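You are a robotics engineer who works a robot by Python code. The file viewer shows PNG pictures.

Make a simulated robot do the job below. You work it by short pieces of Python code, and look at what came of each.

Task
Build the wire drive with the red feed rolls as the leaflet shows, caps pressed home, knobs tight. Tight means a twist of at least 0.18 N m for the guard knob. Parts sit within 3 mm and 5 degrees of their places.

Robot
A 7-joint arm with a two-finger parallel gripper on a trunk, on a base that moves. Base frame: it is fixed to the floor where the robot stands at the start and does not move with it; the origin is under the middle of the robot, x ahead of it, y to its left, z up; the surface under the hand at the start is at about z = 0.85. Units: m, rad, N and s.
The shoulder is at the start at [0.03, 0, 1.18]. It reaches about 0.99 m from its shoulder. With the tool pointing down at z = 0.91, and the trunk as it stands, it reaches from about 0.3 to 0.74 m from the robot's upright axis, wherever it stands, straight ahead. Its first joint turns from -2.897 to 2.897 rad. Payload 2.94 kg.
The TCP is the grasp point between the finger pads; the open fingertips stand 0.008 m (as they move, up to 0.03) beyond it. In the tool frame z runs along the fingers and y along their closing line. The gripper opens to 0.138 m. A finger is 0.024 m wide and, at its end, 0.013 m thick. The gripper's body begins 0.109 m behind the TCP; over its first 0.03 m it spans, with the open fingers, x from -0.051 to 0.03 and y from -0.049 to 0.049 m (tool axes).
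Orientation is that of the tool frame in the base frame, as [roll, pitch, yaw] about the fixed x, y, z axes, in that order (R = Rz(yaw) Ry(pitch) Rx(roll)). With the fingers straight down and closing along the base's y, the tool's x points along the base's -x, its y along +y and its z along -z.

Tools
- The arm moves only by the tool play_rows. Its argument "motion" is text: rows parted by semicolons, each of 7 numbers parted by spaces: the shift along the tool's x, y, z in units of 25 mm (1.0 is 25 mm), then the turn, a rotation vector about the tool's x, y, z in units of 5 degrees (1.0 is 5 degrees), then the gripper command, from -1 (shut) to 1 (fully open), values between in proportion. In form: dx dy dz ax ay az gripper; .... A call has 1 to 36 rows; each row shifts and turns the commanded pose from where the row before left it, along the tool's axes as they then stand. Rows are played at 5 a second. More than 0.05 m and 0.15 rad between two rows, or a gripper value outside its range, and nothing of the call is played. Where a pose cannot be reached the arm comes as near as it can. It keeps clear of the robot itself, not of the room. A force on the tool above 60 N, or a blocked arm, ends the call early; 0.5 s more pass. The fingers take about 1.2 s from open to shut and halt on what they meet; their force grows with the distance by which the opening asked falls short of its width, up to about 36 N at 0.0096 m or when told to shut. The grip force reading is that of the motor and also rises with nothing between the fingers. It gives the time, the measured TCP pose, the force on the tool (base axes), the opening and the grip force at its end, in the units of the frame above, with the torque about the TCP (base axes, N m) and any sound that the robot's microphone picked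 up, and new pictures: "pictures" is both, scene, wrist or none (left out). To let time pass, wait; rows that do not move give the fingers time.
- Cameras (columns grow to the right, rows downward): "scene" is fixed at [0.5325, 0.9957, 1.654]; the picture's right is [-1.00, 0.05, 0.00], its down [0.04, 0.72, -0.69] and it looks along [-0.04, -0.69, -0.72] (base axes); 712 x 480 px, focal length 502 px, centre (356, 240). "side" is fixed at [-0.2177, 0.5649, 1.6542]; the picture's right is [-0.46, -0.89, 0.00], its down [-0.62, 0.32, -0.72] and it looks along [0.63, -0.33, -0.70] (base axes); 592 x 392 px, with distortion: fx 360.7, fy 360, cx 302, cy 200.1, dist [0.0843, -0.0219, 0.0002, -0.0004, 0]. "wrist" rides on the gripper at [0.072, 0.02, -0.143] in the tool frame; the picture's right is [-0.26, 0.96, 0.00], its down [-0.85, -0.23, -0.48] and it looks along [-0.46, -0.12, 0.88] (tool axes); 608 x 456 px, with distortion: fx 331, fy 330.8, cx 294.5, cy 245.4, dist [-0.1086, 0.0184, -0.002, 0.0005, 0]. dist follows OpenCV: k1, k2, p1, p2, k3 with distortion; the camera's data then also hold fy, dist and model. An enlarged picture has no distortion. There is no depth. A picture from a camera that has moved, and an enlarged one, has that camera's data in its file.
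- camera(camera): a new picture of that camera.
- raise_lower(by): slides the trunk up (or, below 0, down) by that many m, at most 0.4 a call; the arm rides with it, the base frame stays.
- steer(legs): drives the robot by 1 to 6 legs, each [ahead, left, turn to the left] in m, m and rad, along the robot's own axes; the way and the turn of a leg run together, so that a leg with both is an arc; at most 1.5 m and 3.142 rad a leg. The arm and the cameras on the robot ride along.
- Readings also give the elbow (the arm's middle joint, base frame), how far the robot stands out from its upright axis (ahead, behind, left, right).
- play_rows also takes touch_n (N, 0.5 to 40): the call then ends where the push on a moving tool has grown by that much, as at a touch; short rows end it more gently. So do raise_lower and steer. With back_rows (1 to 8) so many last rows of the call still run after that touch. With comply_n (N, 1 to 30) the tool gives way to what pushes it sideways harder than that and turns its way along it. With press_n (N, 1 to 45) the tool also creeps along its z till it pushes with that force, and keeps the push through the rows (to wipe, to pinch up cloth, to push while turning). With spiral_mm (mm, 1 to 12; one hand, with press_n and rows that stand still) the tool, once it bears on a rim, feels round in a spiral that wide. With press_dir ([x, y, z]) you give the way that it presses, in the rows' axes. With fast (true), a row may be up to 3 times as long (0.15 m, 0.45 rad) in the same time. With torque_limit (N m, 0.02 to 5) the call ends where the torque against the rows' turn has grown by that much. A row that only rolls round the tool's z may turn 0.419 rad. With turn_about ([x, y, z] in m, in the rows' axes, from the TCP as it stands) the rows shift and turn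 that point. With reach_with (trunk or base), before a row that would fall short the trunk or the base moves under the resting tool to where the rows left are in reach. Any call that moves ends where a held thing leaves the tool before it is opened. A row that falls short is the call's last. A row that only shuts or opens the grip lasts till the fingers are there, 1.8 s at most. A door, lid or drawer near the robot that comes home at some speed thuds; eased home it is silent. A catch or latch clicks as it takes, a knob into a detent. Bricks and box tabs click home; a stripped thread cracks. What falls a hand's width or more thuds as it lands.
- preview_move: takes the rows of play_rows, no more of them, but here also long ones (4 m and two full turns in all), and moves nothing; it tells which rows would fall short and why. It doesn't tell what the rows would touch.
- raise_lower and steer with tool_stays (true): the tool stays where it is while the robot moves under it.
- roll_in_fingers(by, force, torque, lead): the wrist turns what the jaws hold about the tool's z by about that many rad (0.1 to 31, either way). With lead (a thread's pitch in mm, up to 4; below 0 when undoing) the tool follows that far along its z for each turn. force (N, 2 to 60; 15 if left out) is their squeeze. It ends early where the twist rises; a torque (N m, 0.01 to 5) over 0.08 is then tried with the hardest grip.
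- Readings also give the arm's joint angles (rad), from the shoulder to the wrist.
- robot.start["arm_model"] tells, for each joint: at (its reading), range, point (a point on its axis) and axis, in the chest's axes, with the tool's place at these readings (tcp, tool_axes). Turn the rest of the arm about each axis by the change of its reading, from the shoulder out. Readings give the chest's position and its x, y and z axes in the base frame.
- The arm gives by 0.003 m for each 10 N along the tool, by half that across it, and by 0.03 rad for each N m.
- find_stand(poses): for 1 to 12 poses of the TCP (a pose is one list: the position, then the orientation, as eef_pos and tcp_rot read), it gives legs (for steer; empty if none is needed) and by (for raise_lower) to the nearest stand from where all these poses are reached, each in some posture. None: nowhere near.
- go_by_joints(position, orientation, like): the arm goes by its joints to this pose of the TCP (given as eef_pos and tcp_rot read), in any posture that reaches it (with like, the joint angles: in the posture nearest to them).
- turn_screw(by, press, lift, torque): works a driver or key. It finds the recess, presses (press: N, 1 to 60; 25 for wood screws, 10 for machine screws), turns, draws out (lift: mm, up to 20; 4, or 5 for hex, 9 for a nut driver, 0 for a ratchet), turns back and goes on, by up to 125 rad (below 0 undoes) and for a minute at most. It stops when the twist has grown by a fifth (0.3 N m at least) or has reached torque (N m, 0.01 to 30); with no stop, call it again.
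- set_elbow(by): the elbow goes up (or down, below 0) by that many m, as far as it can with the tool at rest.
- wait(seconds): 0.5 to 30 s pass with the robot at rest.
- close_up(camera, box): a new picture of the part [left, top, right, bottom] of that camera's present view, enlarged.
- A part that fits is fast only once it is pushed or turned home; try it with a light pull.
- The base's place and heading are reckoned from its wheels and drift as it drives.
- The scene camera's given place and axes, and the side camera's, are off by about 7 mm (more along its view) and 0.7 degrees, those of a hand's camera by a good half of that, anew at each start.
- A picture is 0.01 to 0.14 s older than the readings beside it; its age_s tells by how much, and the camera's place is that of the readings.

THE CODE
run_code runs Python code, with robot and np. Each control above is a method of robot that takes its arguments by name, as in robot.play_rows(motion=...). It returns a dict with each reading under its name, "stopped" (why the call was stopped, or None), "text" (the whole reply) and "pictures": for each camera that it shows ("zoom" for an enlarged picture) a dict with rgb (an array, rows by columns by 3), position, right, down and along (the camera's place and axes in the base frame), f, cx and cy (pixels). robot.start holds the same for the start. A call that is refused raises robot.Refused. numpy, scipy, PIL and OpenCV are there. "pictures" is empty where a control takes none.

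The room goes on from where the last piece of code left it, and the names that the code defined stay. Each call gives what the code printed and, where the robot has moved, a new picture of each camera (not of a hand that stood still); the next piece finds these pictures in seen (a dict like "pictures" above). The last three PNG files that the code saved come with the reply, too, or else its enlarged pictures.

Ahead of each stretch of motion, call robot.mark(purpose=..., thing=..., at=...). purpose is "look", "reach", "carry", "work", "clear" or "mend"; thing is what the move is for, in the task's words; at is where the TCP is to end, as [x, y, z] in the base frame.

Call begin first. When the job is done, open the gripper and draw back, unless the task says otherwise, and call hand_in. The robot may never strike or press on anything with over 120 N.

Request:
begin()

```text
The code runs in /workdir/runs/start0.
time: 0.0
eef_pos: [0.2896, 0.3215, 1.2247]
tcp_rot: [3.139, -0.002, -3.14]
force: [0.5, -0.1, 0.7]
wrist_torque: [0.0, 0.0, 0.01]
finger_gap: 0.1381
grasp_force: 0.0
joint angles: [-0.609, 0.086, 0.302, 1.696, -0.026, 1.363, 0.915]
elbow: [0.0766, 0.044, 1.5378]
trunk travel left (down, up): [-0.4, 0.054]
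robot x, y, heading: [-0.0006, 0.0032, -0.0]
stands out: [0.341, 0.283, 0.414, 0.283]
chest position: [-0.0002, -0.0001, 1.1797]
chest axes: [[1.0, 0.0, 0.0], [0.0, 1.0, 0.0], [0.0, 0.0, 1.0]]
at 0 s; pictures: scene, wrist, side
```

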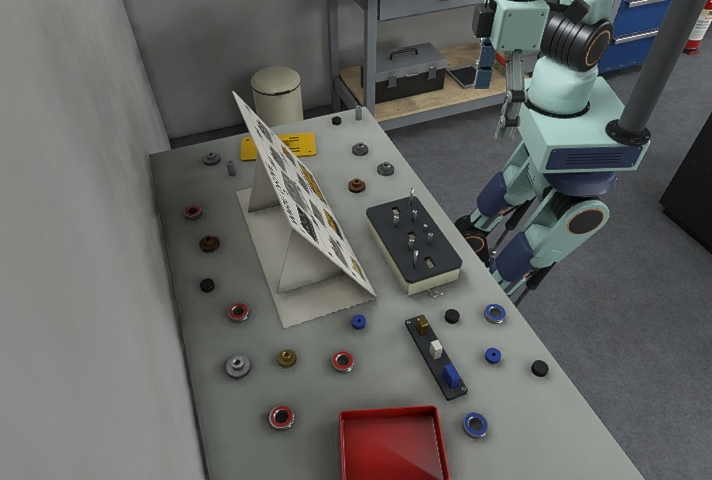

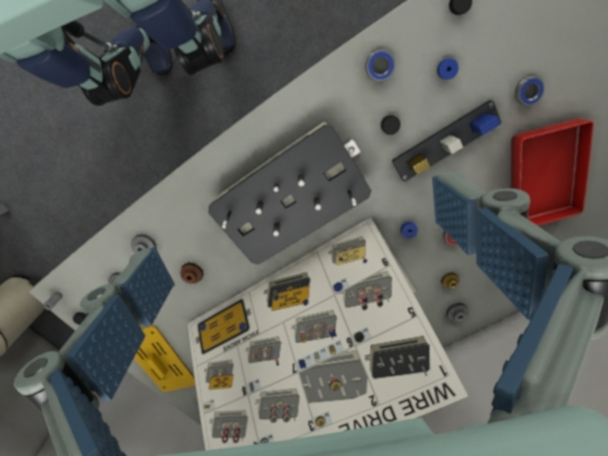

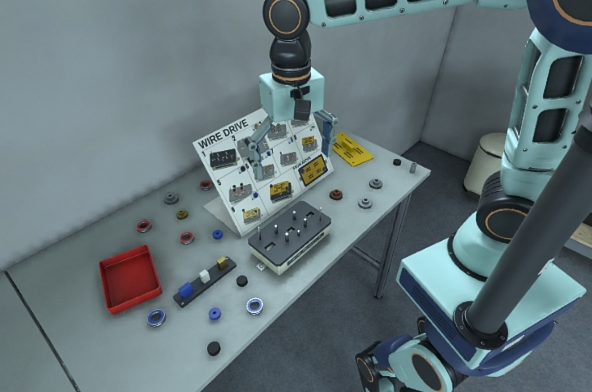

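```python
import numpy as np, cv2
from PIL import Image
print(robot.start.keys())
print(robot.start['arm_model'])
for k,v in robot.start['pictures'].items():
    print(k,{a:b for a,b in v.items() if a!='rgb'})
def save(p,name):
    Image.fromarray(np.array(p['rgb'] if isinstance(p,dict) else p).astype(np.uint8)).save(name)
r=robot.close_up(camera='wrist',box=[180,215,480,456])
z=r['pictures']['zoom']; print(z['rgb'].shape,{a:b for a,b in z.items() if a!='rgb'})
save(np.rot90(z['rgb'],2),'a.png')
r=robot.close_up(camera='side',box=[185,100,345,240])
save(r['pictures']['zoom'],'b.png')
```

```text
dict_keys(['stopped', 'text', 'time', 'eef_pos', 'tcp_rot', 'force', 'wrist_torque', 'finger_gap', 'grasp_force', 'joint angles', 'elbow', 'trunk travel left (down, up)', 'robot x, y, heading', 'stands out', 'chest position', 'chest axes', 'pictures', 'arm_model'])
{'at': [-0.6086, 0.08482, 0.30247, 1.69733, -0.02583, 1.36345, 0.91543], 'range': [[-2.86234, 2.86234], [-1.46608, 2.05949], [-2.56563, 2.56563], [0.03491, 2.56563], [-2.86234, 2.86234], [-2.00713, 2.00713], [-3.00197, 3.00197]], 'point': [[0.03, 0.0, -0.14], [0.03, 0.0, 0.0], [0.0375, 0.0052, 0.1076], [0.0759, 0.0444, 0.3559], [0.1477, 0.1363, 0.3663], [0.2897, 0.3209, 0.3173], [0.2897, 0.3209, 0.2473]], 'axis': [[0.0, 0.0, -1.0], [-0.5717, 0.8205, 0.0], [0.0695, 0.0484, 0.9964], [-0.7892, 0.6136, 0.0252], [0.5965, 0.7757, -0.2059], [-0.7927, 0.6096, 0.0], [0.0, 0.0, -1.0]], 'slides': [False, False, False, False, False, False, False], 'tcp': [0.2897, 0.3209, 0.0453], 'tool_axes': [[-1.0, 0.0001, 0.0], [0.0001, 1.0, 0.0], [0.0, 0.0, -1.0]]}
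scene {'position': array([0.5325, 0.9957, 1.654 ]), 'right': array([-0.9987,  0.051 ,  0.    ]), 'down': array([ 0.0369,  0.7222, -0.6907]), 'along': array([-0.0352, -0.6898, -0.7232]), 'f': 501.6, 'cx': 356.0, 'cy': 240.0, 'age_s': 0.043}
wrist {'position': array([0.2167, 0.3417, 1.3666]), 'right': array([ 0.2627,  0.9648, -0.    ]), 'down': array([ 0.8481, -0.2309,  0.4768]), 'along': array([ 0.4601, -0.1252, -0.879 ]), 'f': 331.0, 'cx': 294.5, 'cy': 245.4, 'fy': 330.8, 'dist': array([-0.1086,  0.0184, -0.002 ,  0.0005,  0.    ]), 'model': 'radial', 'age_s': 0.026}
side {'position': array([-0.2177,  0.5649,  1.6542]), 'right': array([-0.4641, -0.8858,  0.    ]), 'down': array([-0.6181,  0.3239, -0.7163]), 'along': array([ 0.6345, -0.3324, -0.6978]), 'f': 360.7, 'cx': 302.0, 'cy': 200.1, 'fy': 360.0, 'dist': array([ 0.0843, -0.0219,  0.0002, -0.0004,  0.    ]), 'model': 'radial', 'age_s': 0.042}
(454, 608, 3) {'position': array([0.2167, 0.3417, 1.3666]), 'right': array([ 0.2627,  0.9648, -0.    ]), 'down': array([ 0.8481, -0.2309,  0.4768]), 'along': array([ 0.4601, -0.1252, -0.879 ]), 'f': 575.6, 'cx': 234.5, 'cy': 54.2, 'age_s': 0.026}
at 0 s; pictures: a.png, b.png
```

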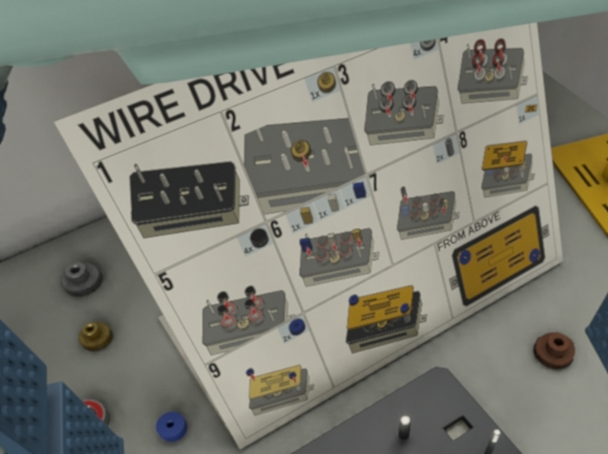

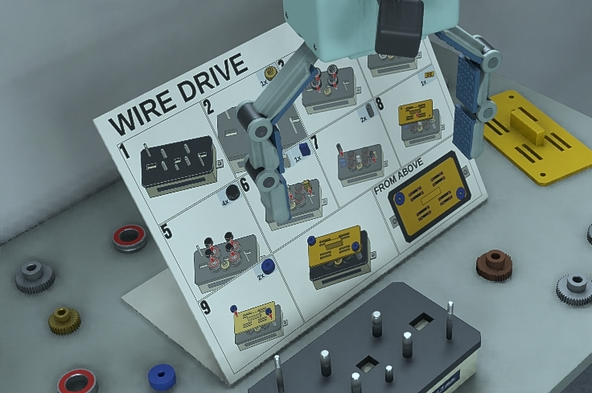

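```python
def zoom(cam,box,name=None,rot=0):
    r=robot.close_up(camera=cam,box=[int(b) for b in box]); z=r['pictures']['zoom']
    if name: save(np.rot90(z['rgb'],rot),name)
    return z
def mosaic(cam,boxes,name,rot=0,cols=2):
    ims=[np.rot90(zoom(cam,b)['rgb'],rot) for b in boxes]
    H=max(i.shape[0] for i in ims);W=max(i.shape[1] for i in ims)
    rows=(len(ims)+cols-1)//cols
    M=np.zeros((rows*H,cols*W,3),np.uint8)
    for k,i in enumerate(ims):
        M[(k//cols)*H:(k//cols)*H+i.shape[0],(k%cols)*W:(k%cols)*W+i.shape[1]]=i
    save(M,name)
mosaic('wrist',[[350,315,450,390],[285,345,385,420],[235,375,335,450],[190,381,290,456]],'a.png',rot=2)
mosaic('wrist',[[325,260,425,335],[275,295,375,370],[225,320,325,395],[180,335,280,410]],'b.png',rot=2)
mosaic('wrist',[[305,215,405,290],[240,255,340,330],[180,285,280,360]],'c.png',rot=2)
```

```text
at 0 s; pictures: a.png, b.png, c.png
```

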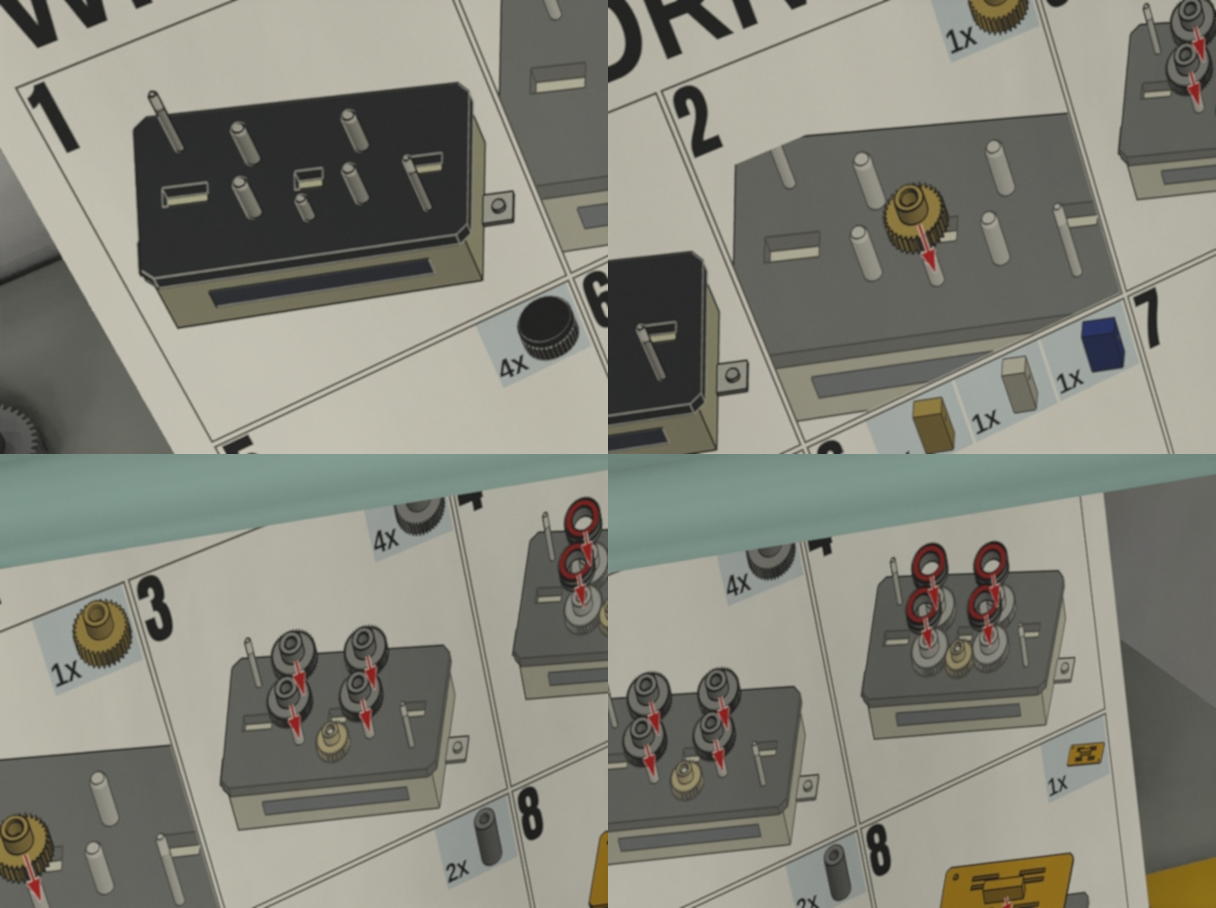

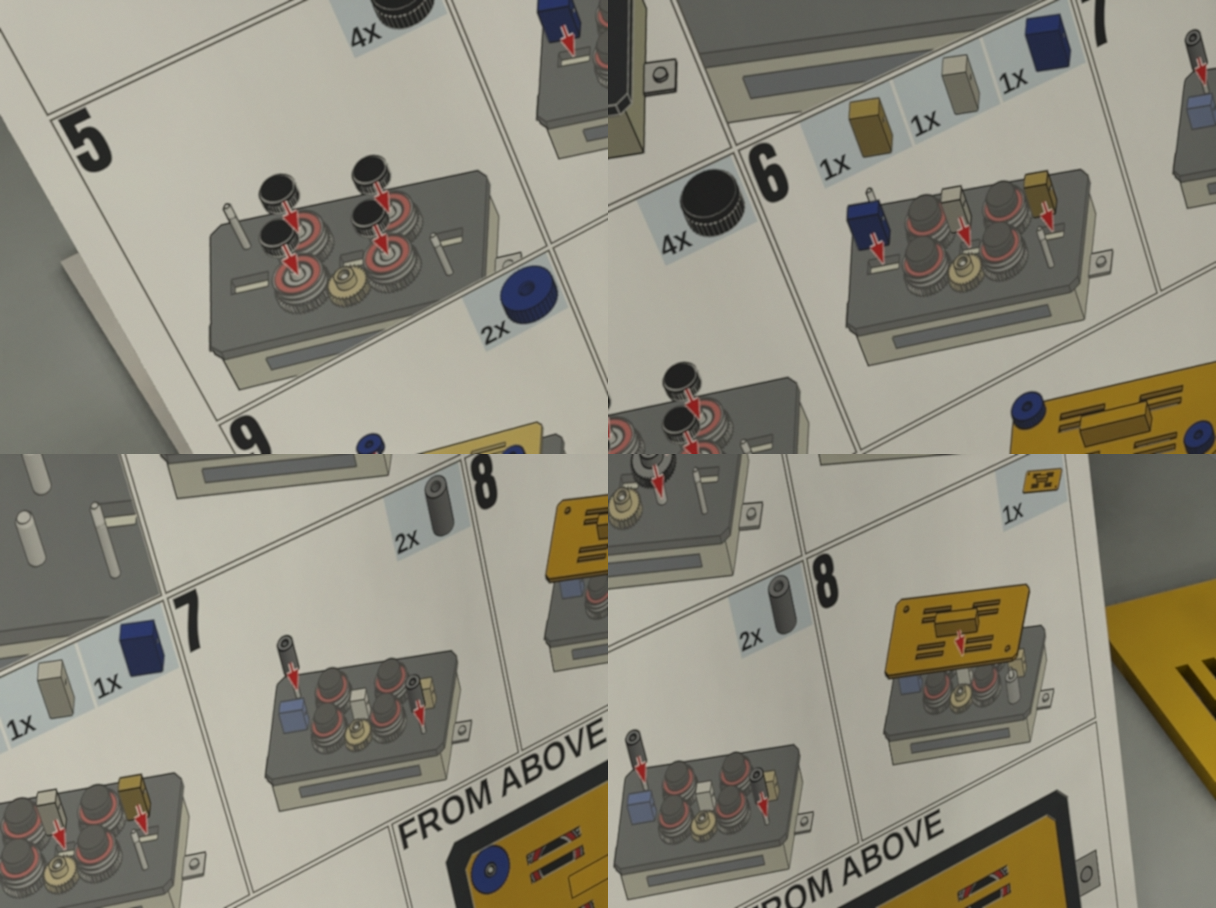

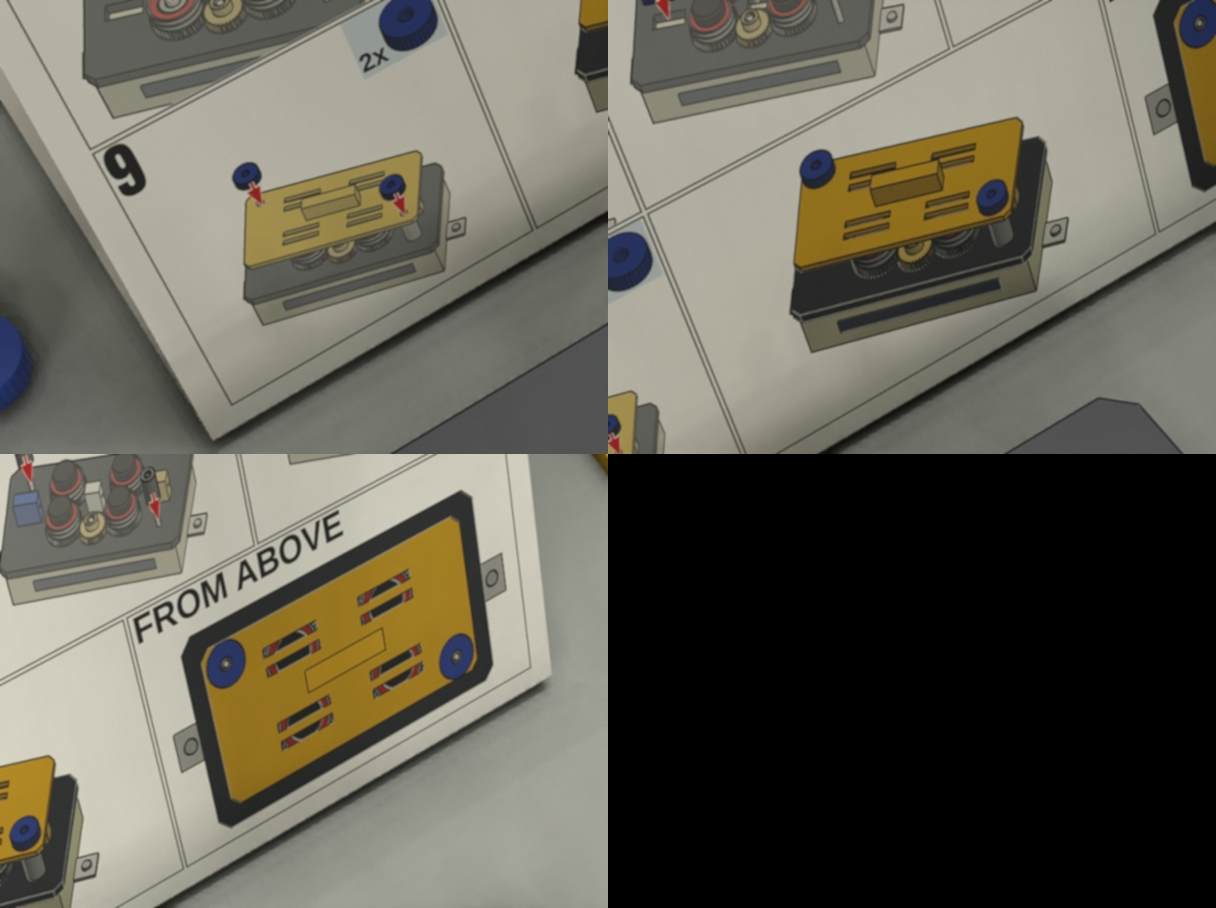

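```python
mosaic('scene',[[180,120,300,200],[290,90,410,170],[160,190,280,270],[320,150,440,230]],'a.png')
mosaic('scene',[[180,260,300,340],[350,180,470,260],[200,330,320,410],[360,230,480,310]],'b.png')
mosaic('scene',[[310,300,430,380],[390,295,510,375],[430,340,550,420],[240,390,360,470]],'c.png')
```

```text
at 0 s; pictures: a.png, b.png, c.png
```

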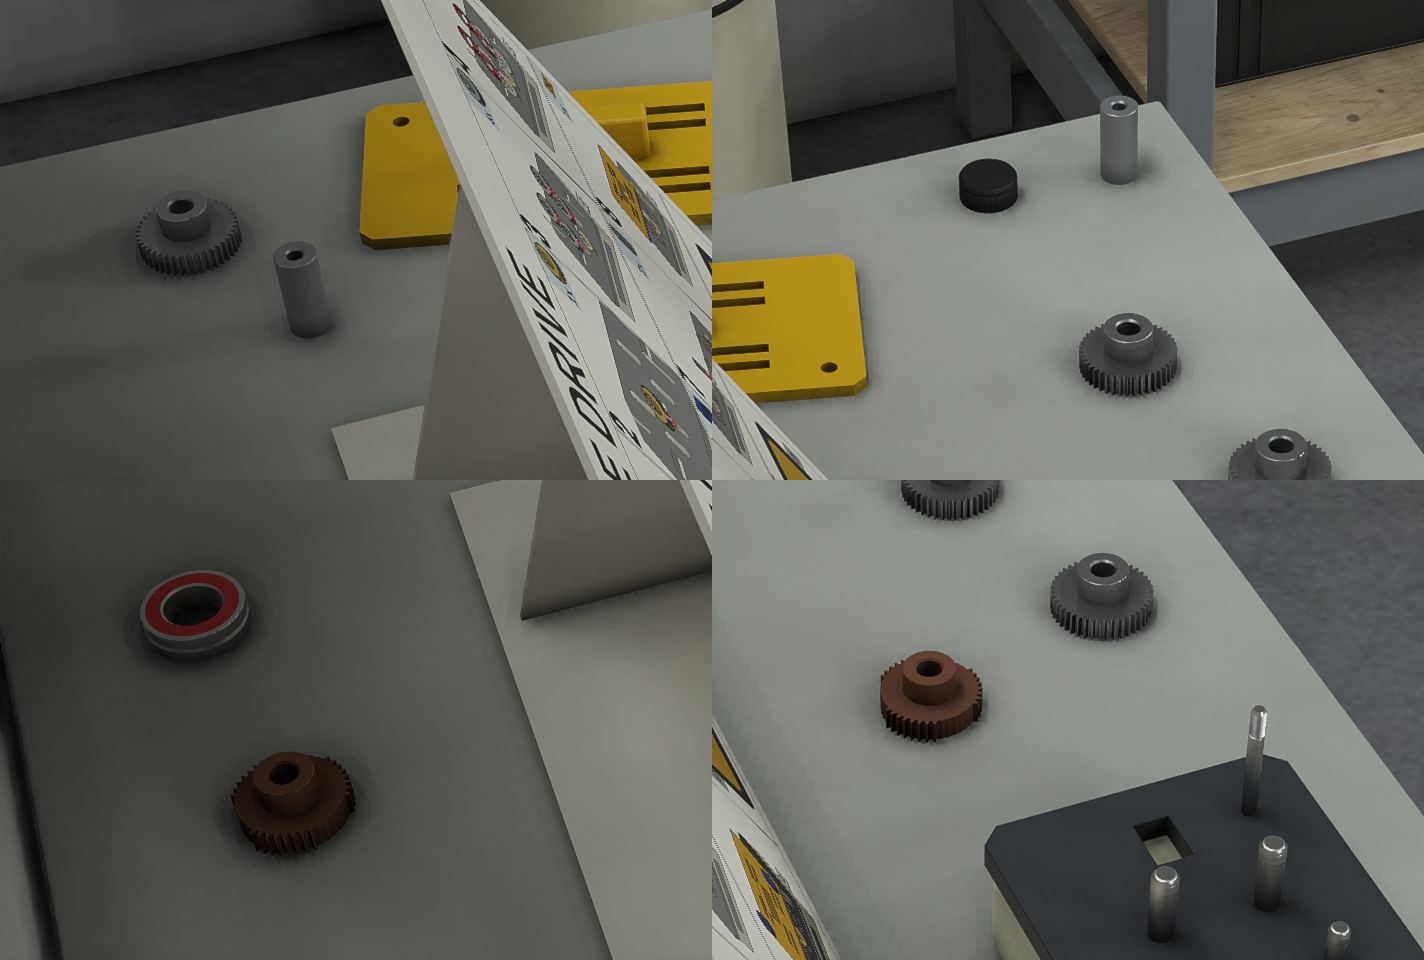

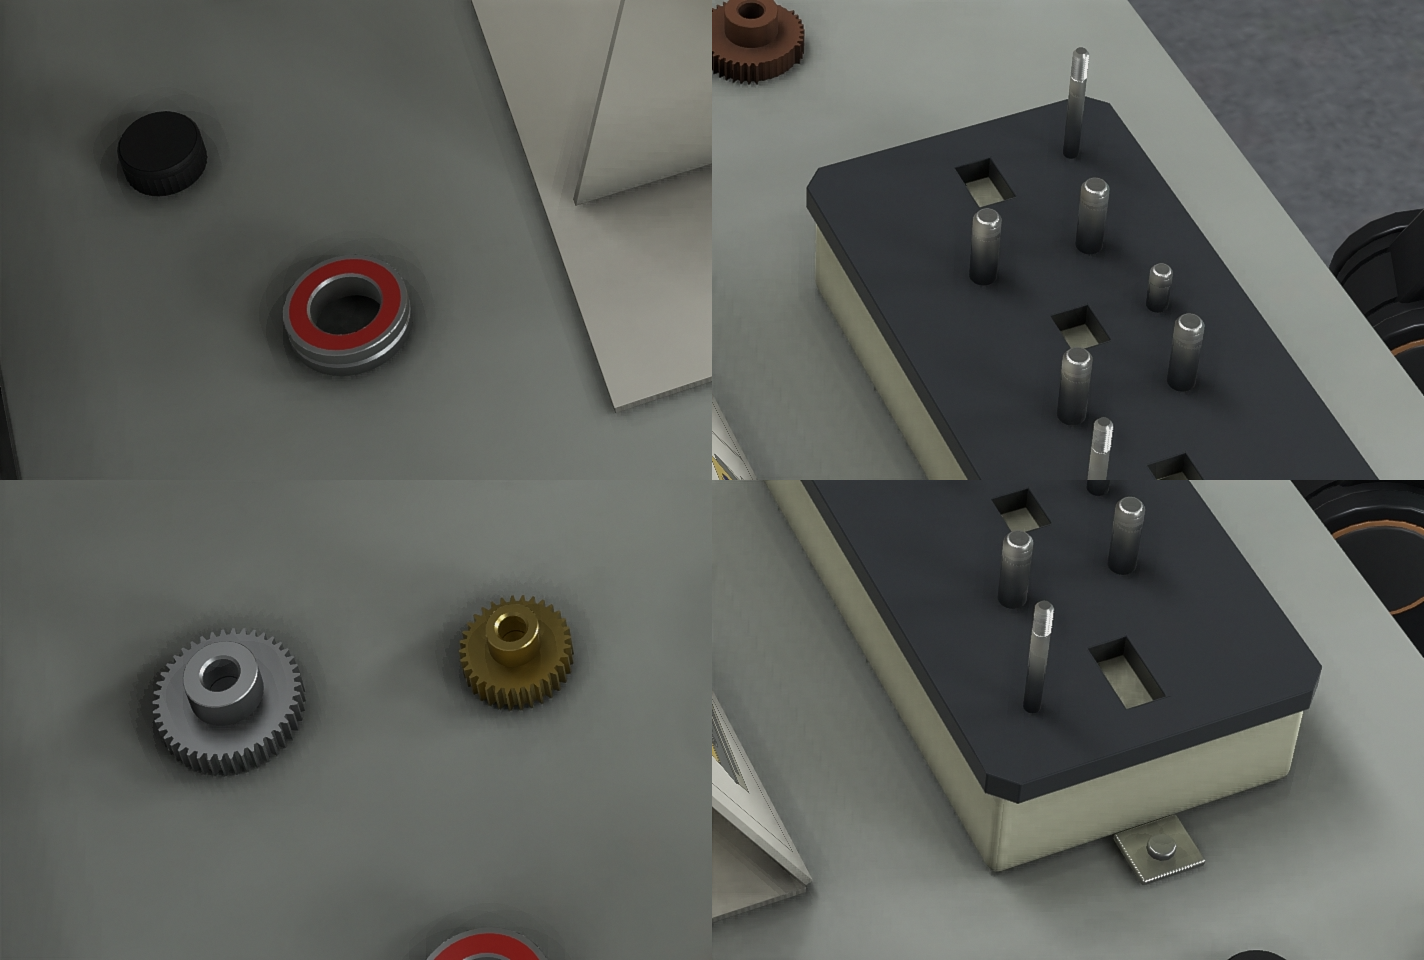

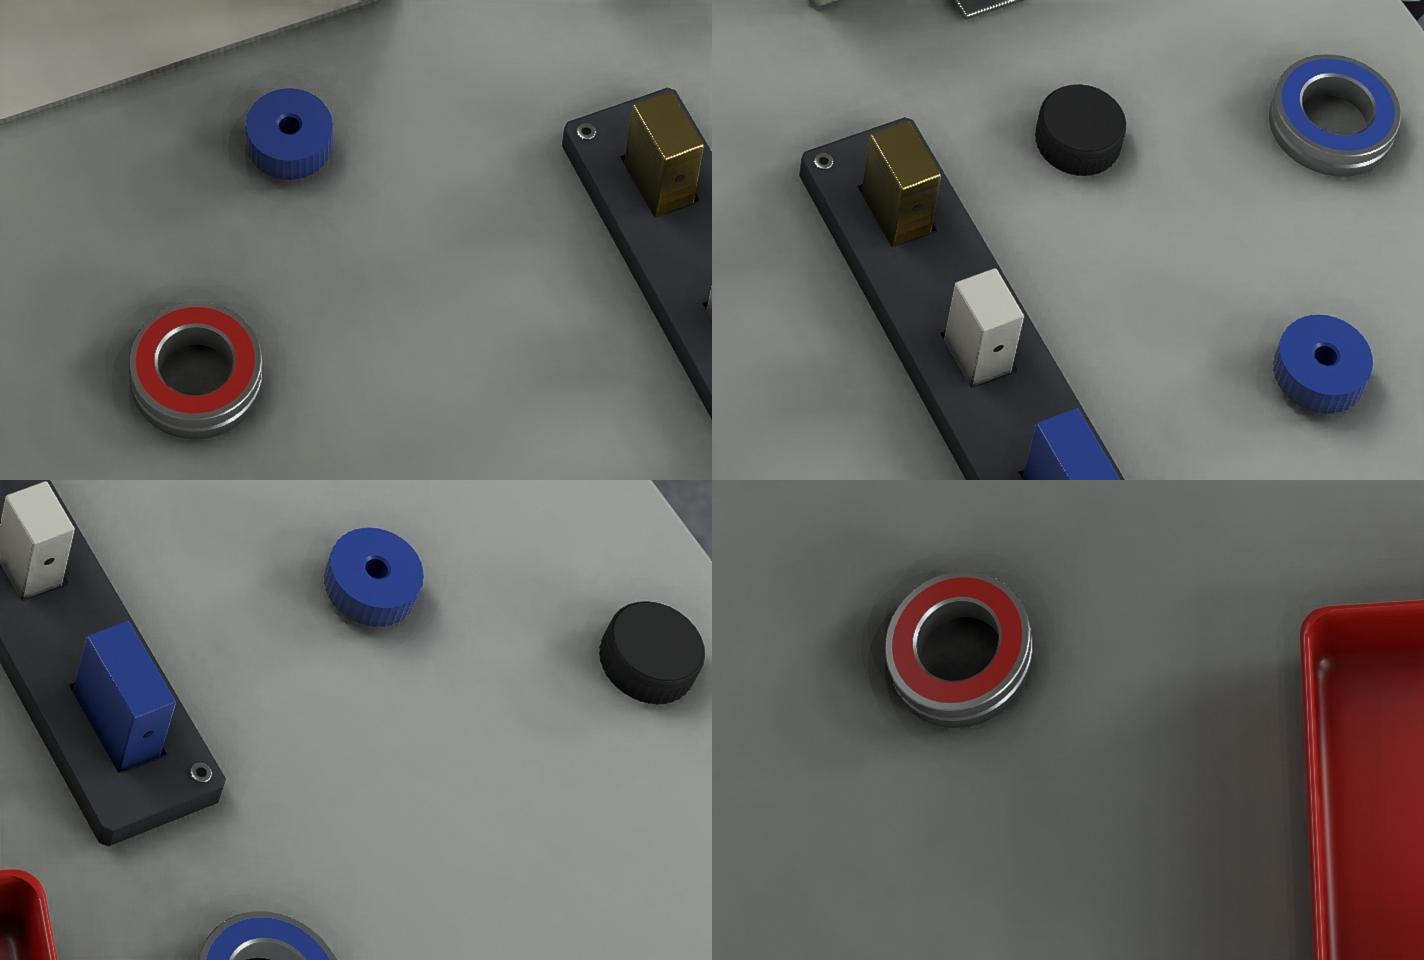

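```python
from scipy.spatial.transform import Rotation as Rot
from scipy.optimize import least_squares
P0=robot.start['pictures']
def ray(p,u,v):
    if p.get('dist') is not None:
        K=np.array([[p['f'],0,p['cx']],[0,p['fy'],p['cy']],[0,0,1]])
        x,y=cv2.undistortPoints(np.array([[[u,v]]],float),K,np.array(p['dist'])).ravel()
    else: x=(u-p['cx'])/p['f']; y=(v-p['cy'])/p['f']
    return np.array(p['right'])*x+np.array(p['down'])*y+np.array(p['along'])
def onz(p,u,v,z):
    d=ray(p,u,v); o=np.array(p['position']); return o+d*(z-o[2])/d[2]
def proj(p,X):
    X=np.atleast_2d(X)-p['position']
    c=np.stack([X@p['right'],X@p['down'],X@p['along']],1)
    x=c[:,0]/c[:,2];y=c[:,1]/c[:,2]
    if p.get('dist') is not None:
        k1,k2,p1,p2,k3=p['dist'];r2=x*x+y*y;s=1+k1*r2+k2*r2**2+k3*r2**3
        x,y=x*s+2*p1*x*y+p2*(r2+2*x*x),y*s+p1*(r2+2*y*y)+2*p2*x*y
        return np.stack([x*p['f']+p['cx'],y*p['fy']+p['cy']],1).squeeze()
    return np.stack([x*p['f']+p['cx'],y*p['f']+p['cy']],1).squeeze()
rough=dict(brass=(287,357),g1=(211,158),g2=(360,149),g3=(386,169),g4=(237,366),r1=(192,212),r2=(238,312),r3=(343,362),r4=(281,417),
c1=(336,121),c2=(207,285),c3=(452,316),c4=(540,368),s1=(231,168),s2=(358,113),k1=(359,322),k2=(493,356),br1=(357,185),br2=(209,243),b1=(495,313),b2=(475,425),guard=(280,146),rack=(435,358),
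t1=(150,153),t2=(366,107),t3=(640,478),t4=(205,478),l1=(377,299),l2=(284,327),l3=(236,191))
for k,(u,v) in rough.items():
    X=onz(P0['scene'],u,v,0.858); print(k,X.round(3),round(np.hypot(*X[:2]),3),proj(P0['side'],X).round(),proj(P0['wrist'],X).round())
mosaic('wrist',[[195,160,295,235],[280,115,380,190],[225,195,325,270],[280,160,380,235]],'a.png')
mosaic('side',[[245,195,344,260],[235,220,334,285]],'b.png')
```

```text
brass [0.632 0.52  0.858] 0.819 [186. 210.] [442. 281.]
g1 [ 0.855 -0.077  0.858] 0.859 [320. 125.] [200. 404.]
g2 [ 0.466 -0.097  0.858] 0.476 [382. 180.] [110. 281.]
g3 [ 0.405 -0.008  0.858] 0.405 [371. 200.] [134. 244.]
g4 [0.72  0.534 0.858] 0.896 [174. 194.] [450. 314.]
r1 [0.869 0.127 0.858] 0.878 [272. 137.] [280. 395.]
r2 [0.731 0.417 0.858] 0.841 [209. 181.] [395. 330.]
r3 [0.532 0.535 0.858] 0.755 [190. 234.] [448. 234.]
r4 [0.637 0.631 0.858] 0.897 [147. 222.] [499. 270.]
c1 [ 0.527 -0.233  0.858] 0.576 [403. 159.] [ 72. 317.]
c2 [0.801 0.347 0.858] 0.873 [222. 163.] [366. 359.]
c3 [0.32  0.447 0.858] 0.55 [246. 277.] [381. 125.]
c4 [0.185 0.565 0.858] 0.595 [217. 345.] [451.   3.]
s1 [ 0.798 -0.033  0.858] 0.799 [317. 135.] [207. 387.]
s2 [ 0.462 -0.271  0.858] 0.536 [424. 165.] [ 40. 297.]
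k1 [0.499 0.452 0.858] 0.673 [222. 231.] [399. 229.]
k2 [0.263 0.537 0.858] 0.598 [219. 311.] [437.  69.]
br1 [0.482 0.05  0.858] 0.484 [342. 191.] [181. 272.]
br2 [0.815 0.229 0.858] 0.846 [252. 152.] [316. 373.]
b1 [0.236 0.444 0.858] 0.503 [259. 303.] [370.  65.]
b2 [0.322 0.661 0.858] 0.735 [159. 314.] [521.  92.]
guard [ 0.679 -0.121  0.858] 0.69 [353. 145.] [150. 359.]
rack [0.367 0.536 0.858] 0.649 [206. 277.] [442. 141.]
t1 [ 1.019 -0.107  0.858] 1.024 [307. 105.] [214. 441.]
t2 [ 0.437 -0.302  0.858] 0.531 [436. 167.] [ 22. 290.]
t3 [0.091 0.755 0.858] 0.76 [132. 441.] [ 598. -125.]
t4 [0.747 0.721 0.858] 1.038 [108. 208.] [538. 303.]
l1 [0.461 0.399 0.858] 0.61 [244. 234.] [366. 216.]
l2 [0.641 0.456 0.858] 0.786 [206. 202.] [409. 292.]
l3 [0.775 0.058 0.858] 0.778 [299. 145.] [239. 375.]
at 0 s; pictures: a.png, b.png
```

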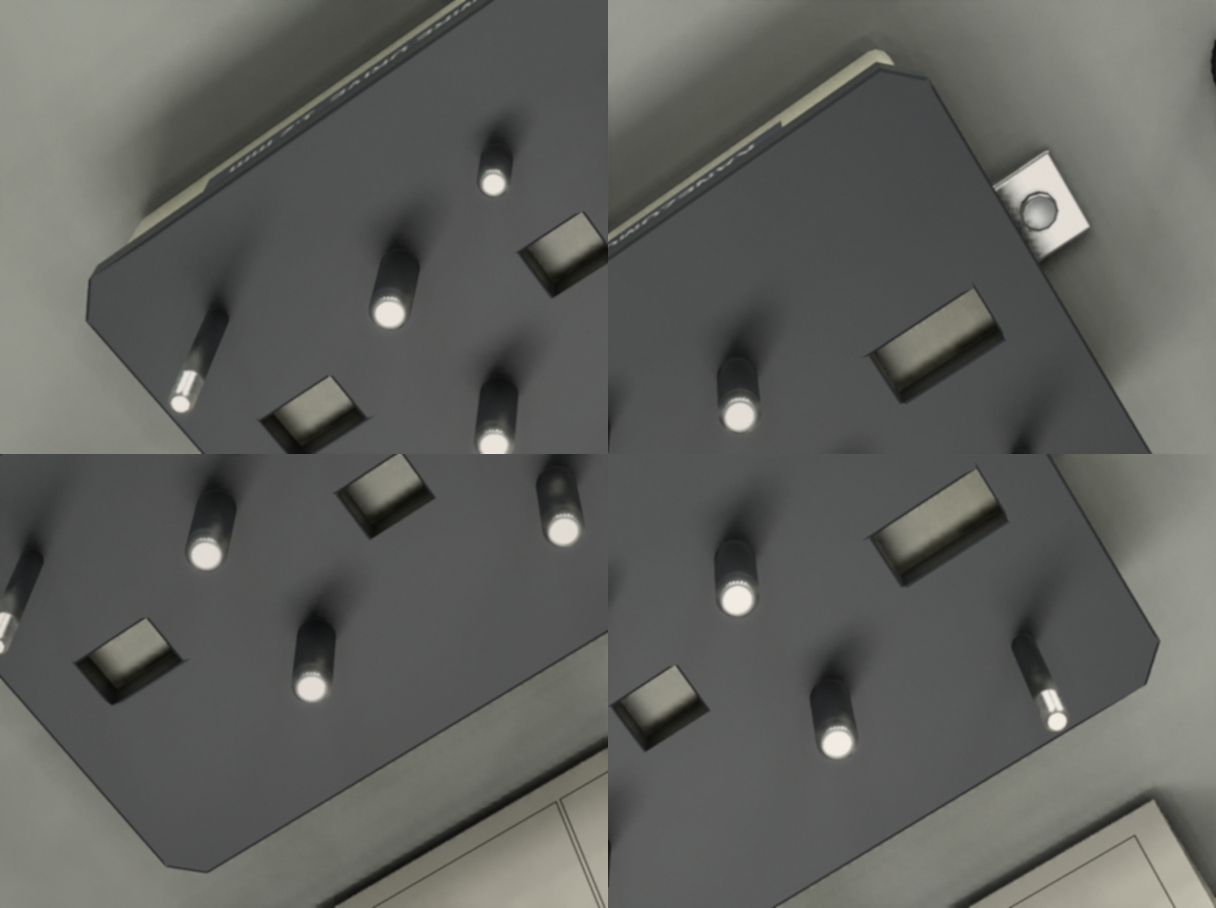

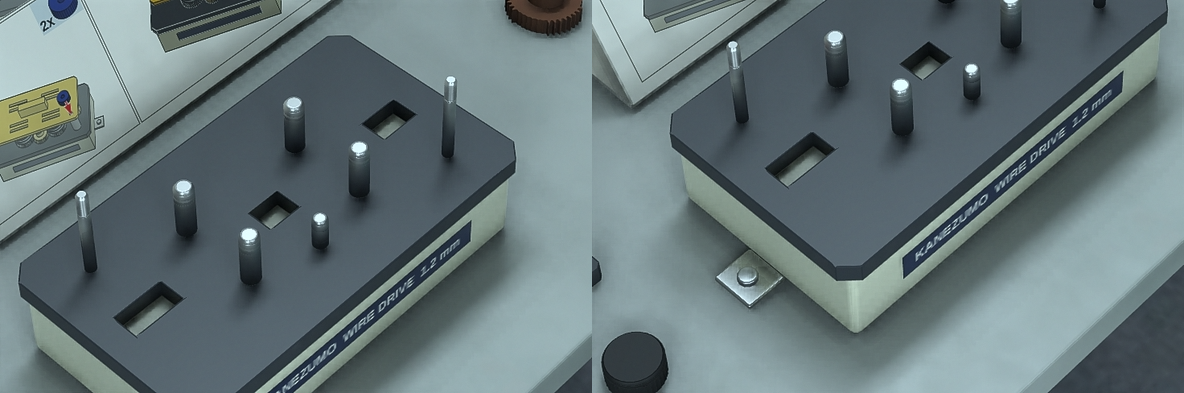

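```python
import time, pickle, os
SZ=dict(scene=(712,480),side=(592,392),wrist=(608,456))
def zat(cam,p,X,mag=6):
    u,v=proj(p,X); W,H=SZ[cam]; w=int(np.ceil(W/mag));h=int(np.ceil(H/mag))
    l=int(np.clip(round(u-w/2),0,W-w));t=int(np.clip(round(v-h/2),0,H-h))
    return zoom(cam,[l,t,l+w,t+h])
t=time.time()
z=zat('scene',P0['scene'],[0.38,0.26,0.9]); print(time.time()-t, z['rgb'].shape,z['f'],z['cx'],z['cy'])
t=time.time()
z2=zat('scene',P0['scene'],[0.38,0.26,0.9]); print(time.time()-t, np.abs(z2['rgb'].astype(int)-z['rgb']).mean())
t=time.time()
z=zat('wrist',P0['wrist'],[0.38,0.26,0.9]); print(time.time()-t, z['rgb'].shape,z['f'],z['cx'],z['cy'])
z2=zat('wrist',P0['wrist'],[0.38,0.26,0.9]); print(time.time()-t, np.abs(z2['rgb'].astype(int)-z['rgb']).mean(),z2['position']-z['position'])
print(os.cpu_count())
```

```text
0.5817720890045166 (480, 712, 3) 3001.0 29.9 287.9
0.2609891891479492 0.8005354634831461
0.5458309650421143 (454, 608, 3) 1953.4 444.9 485.7
0.7925679683685303 2.241446643867378 [0. 0. 0.]
2
at 0 s; pictures: 034_zoom.png, 035_zoom.png, 036_zoom.png
```

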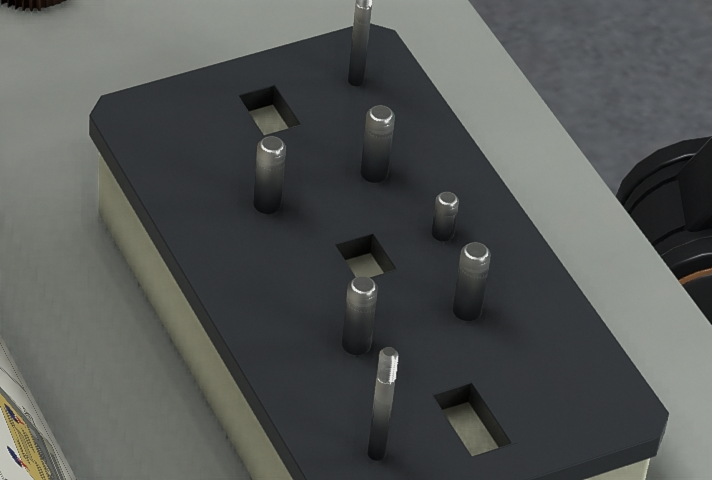

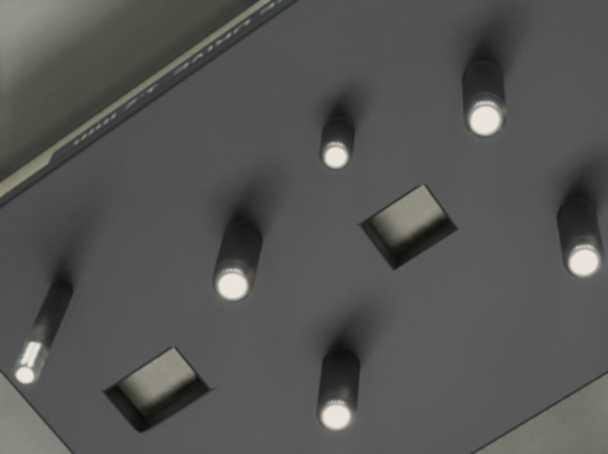

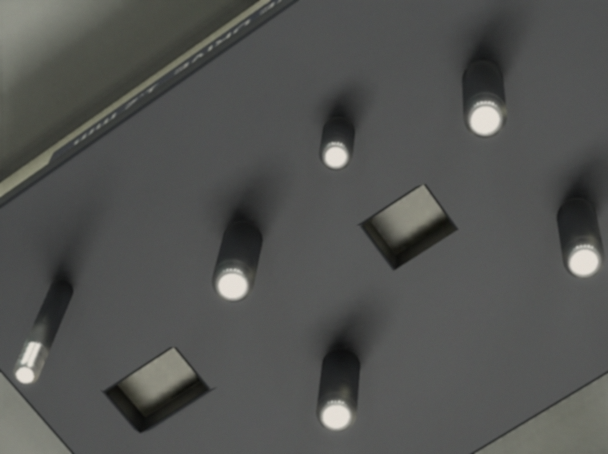

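```python
def big(cam,region=None,mag=6):
    W,H=SZ[cam]; w=int(np.ceil(W/mag));h=int(np.ceil(H/mag))
    if region is None: region=[0,0,W,H]
    l0,t0,r0,b0=[int(a) for a in region]
    l0=max(l0,0);t0=max(t0,0);r0=min(r0,W);b0=min(b0,H)
    nx=max(1,int(np.ceil((r0-l0-w)/(w*0.9)))+1); ny=max(1,int(np.ceil((b0-t0-h)/(h*0.9)))+1)
    ls=np.linspace(l0,max(l0,r0-w),nx).round().astype(int); ts=np.linspace(t0,max(t0,b0-h),ny).round().astype(int)
    ls=np.clip(ls,0,W-w); ts=np.clip(ts,0,H-h)
    Z=[zoom(cam,[l,t,l+w,t+h]) for t in ts for l in ls]
    f=float(np.max([z['f'] for z in Z]))
    xs=[];ys=[]
    for z in Z:
        hh,ww=z['rgb'].shape[:2]
        xs+=[-z['cx']/z['f'],(ww-z['cx'])/z['f']]; ys+=[-z['cy']/z['f'],(hh-z['cy'])/z['f']]
    cx=-min(xs)*f;cy=-min(ys)*f;BW=int((max(xs)-min(xs))*f);BH=int((max(ys)-min(ys))*f)
    acc=np.zeros((BH,BW,3),np.float32);wt=np.zeros((BH,BW),np.float32)
    for z in Z:
        hh,ww=z['rgb'].shape[:2]; s=f/z['f']
        ox=cx+s*(0.5-z['cx'])-0.5; oy=cy+s*(0.5-z['cy'])-0.5
        x0=max(0,int(ox)-1);y0=max(0,int(oy)-1);x1=min(BW,int(ox+s*ww)+2);y1=min(BH,int(oy+s*hh)+2)
        M=np.array([[s,0,ox-x0],[0,s,oy-y0]])
        wx=np.clip(np.minimum(np.arange(ww),np.arange(ww)[::-1])-2,0,30);wy=np.clip(np.minimum(np.arange(hh),np.arange(hh)[::-1])-2,0,30)
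        m=np.outer(wy,wx).astype(np.float32)+1e-3
        mw=cv2.warpAffine(m,M,(x1-x0,y1-y0))
        acc[y0:y1,x0:x1]+=cv2.warpAffine(z['rgb'].astype(np.float32),M,(x1-x0,y1-y0),flags=cv2.INTER_CUBIC,borderMode=cv2.BORDER_REPLICATE)*mw[...,None]
        wt[y0:y1,x0:x1]+=mw
    out={k:np.array(Z[0][k]) for k in ('position','right','down','along')}
    out.update(f=f,cx=cx,cy=cy,rgb=np.clip(acc/np.maximum(wt,1e-6)[...,None],0,255).astype(np.uint8),cam=cam)
    return out
t=time.time()
B0={}
B0['scene']=big('scene',[140,80,580,480]); print(time.time()-t)
B0['side']=big('side',[90,90,450,380]); print(time.time()-t)
B0['wrist']=big('wrist'); print(time.time()-t)
pickle.dump(B0,open('B0.pkl','wb'))
for k,n in zip(B0,'abc'):
    print(B0[k]['rgb'].shape); im=B0[k]['rgb']; s=1500/im.shape[1]; save(cv2.resize(im,None,fx=s,fy=s,interpolation=cv2.INTER_AREA),n+'.png')
```

```text
11.043646812438965
18.030266523361206
39.76829266548157
(2394, 2632, 3)
(1743, 2161, 3)
(3134, 4170, 3)
at 0 s; pictures: a.png, b.png, c.png
```

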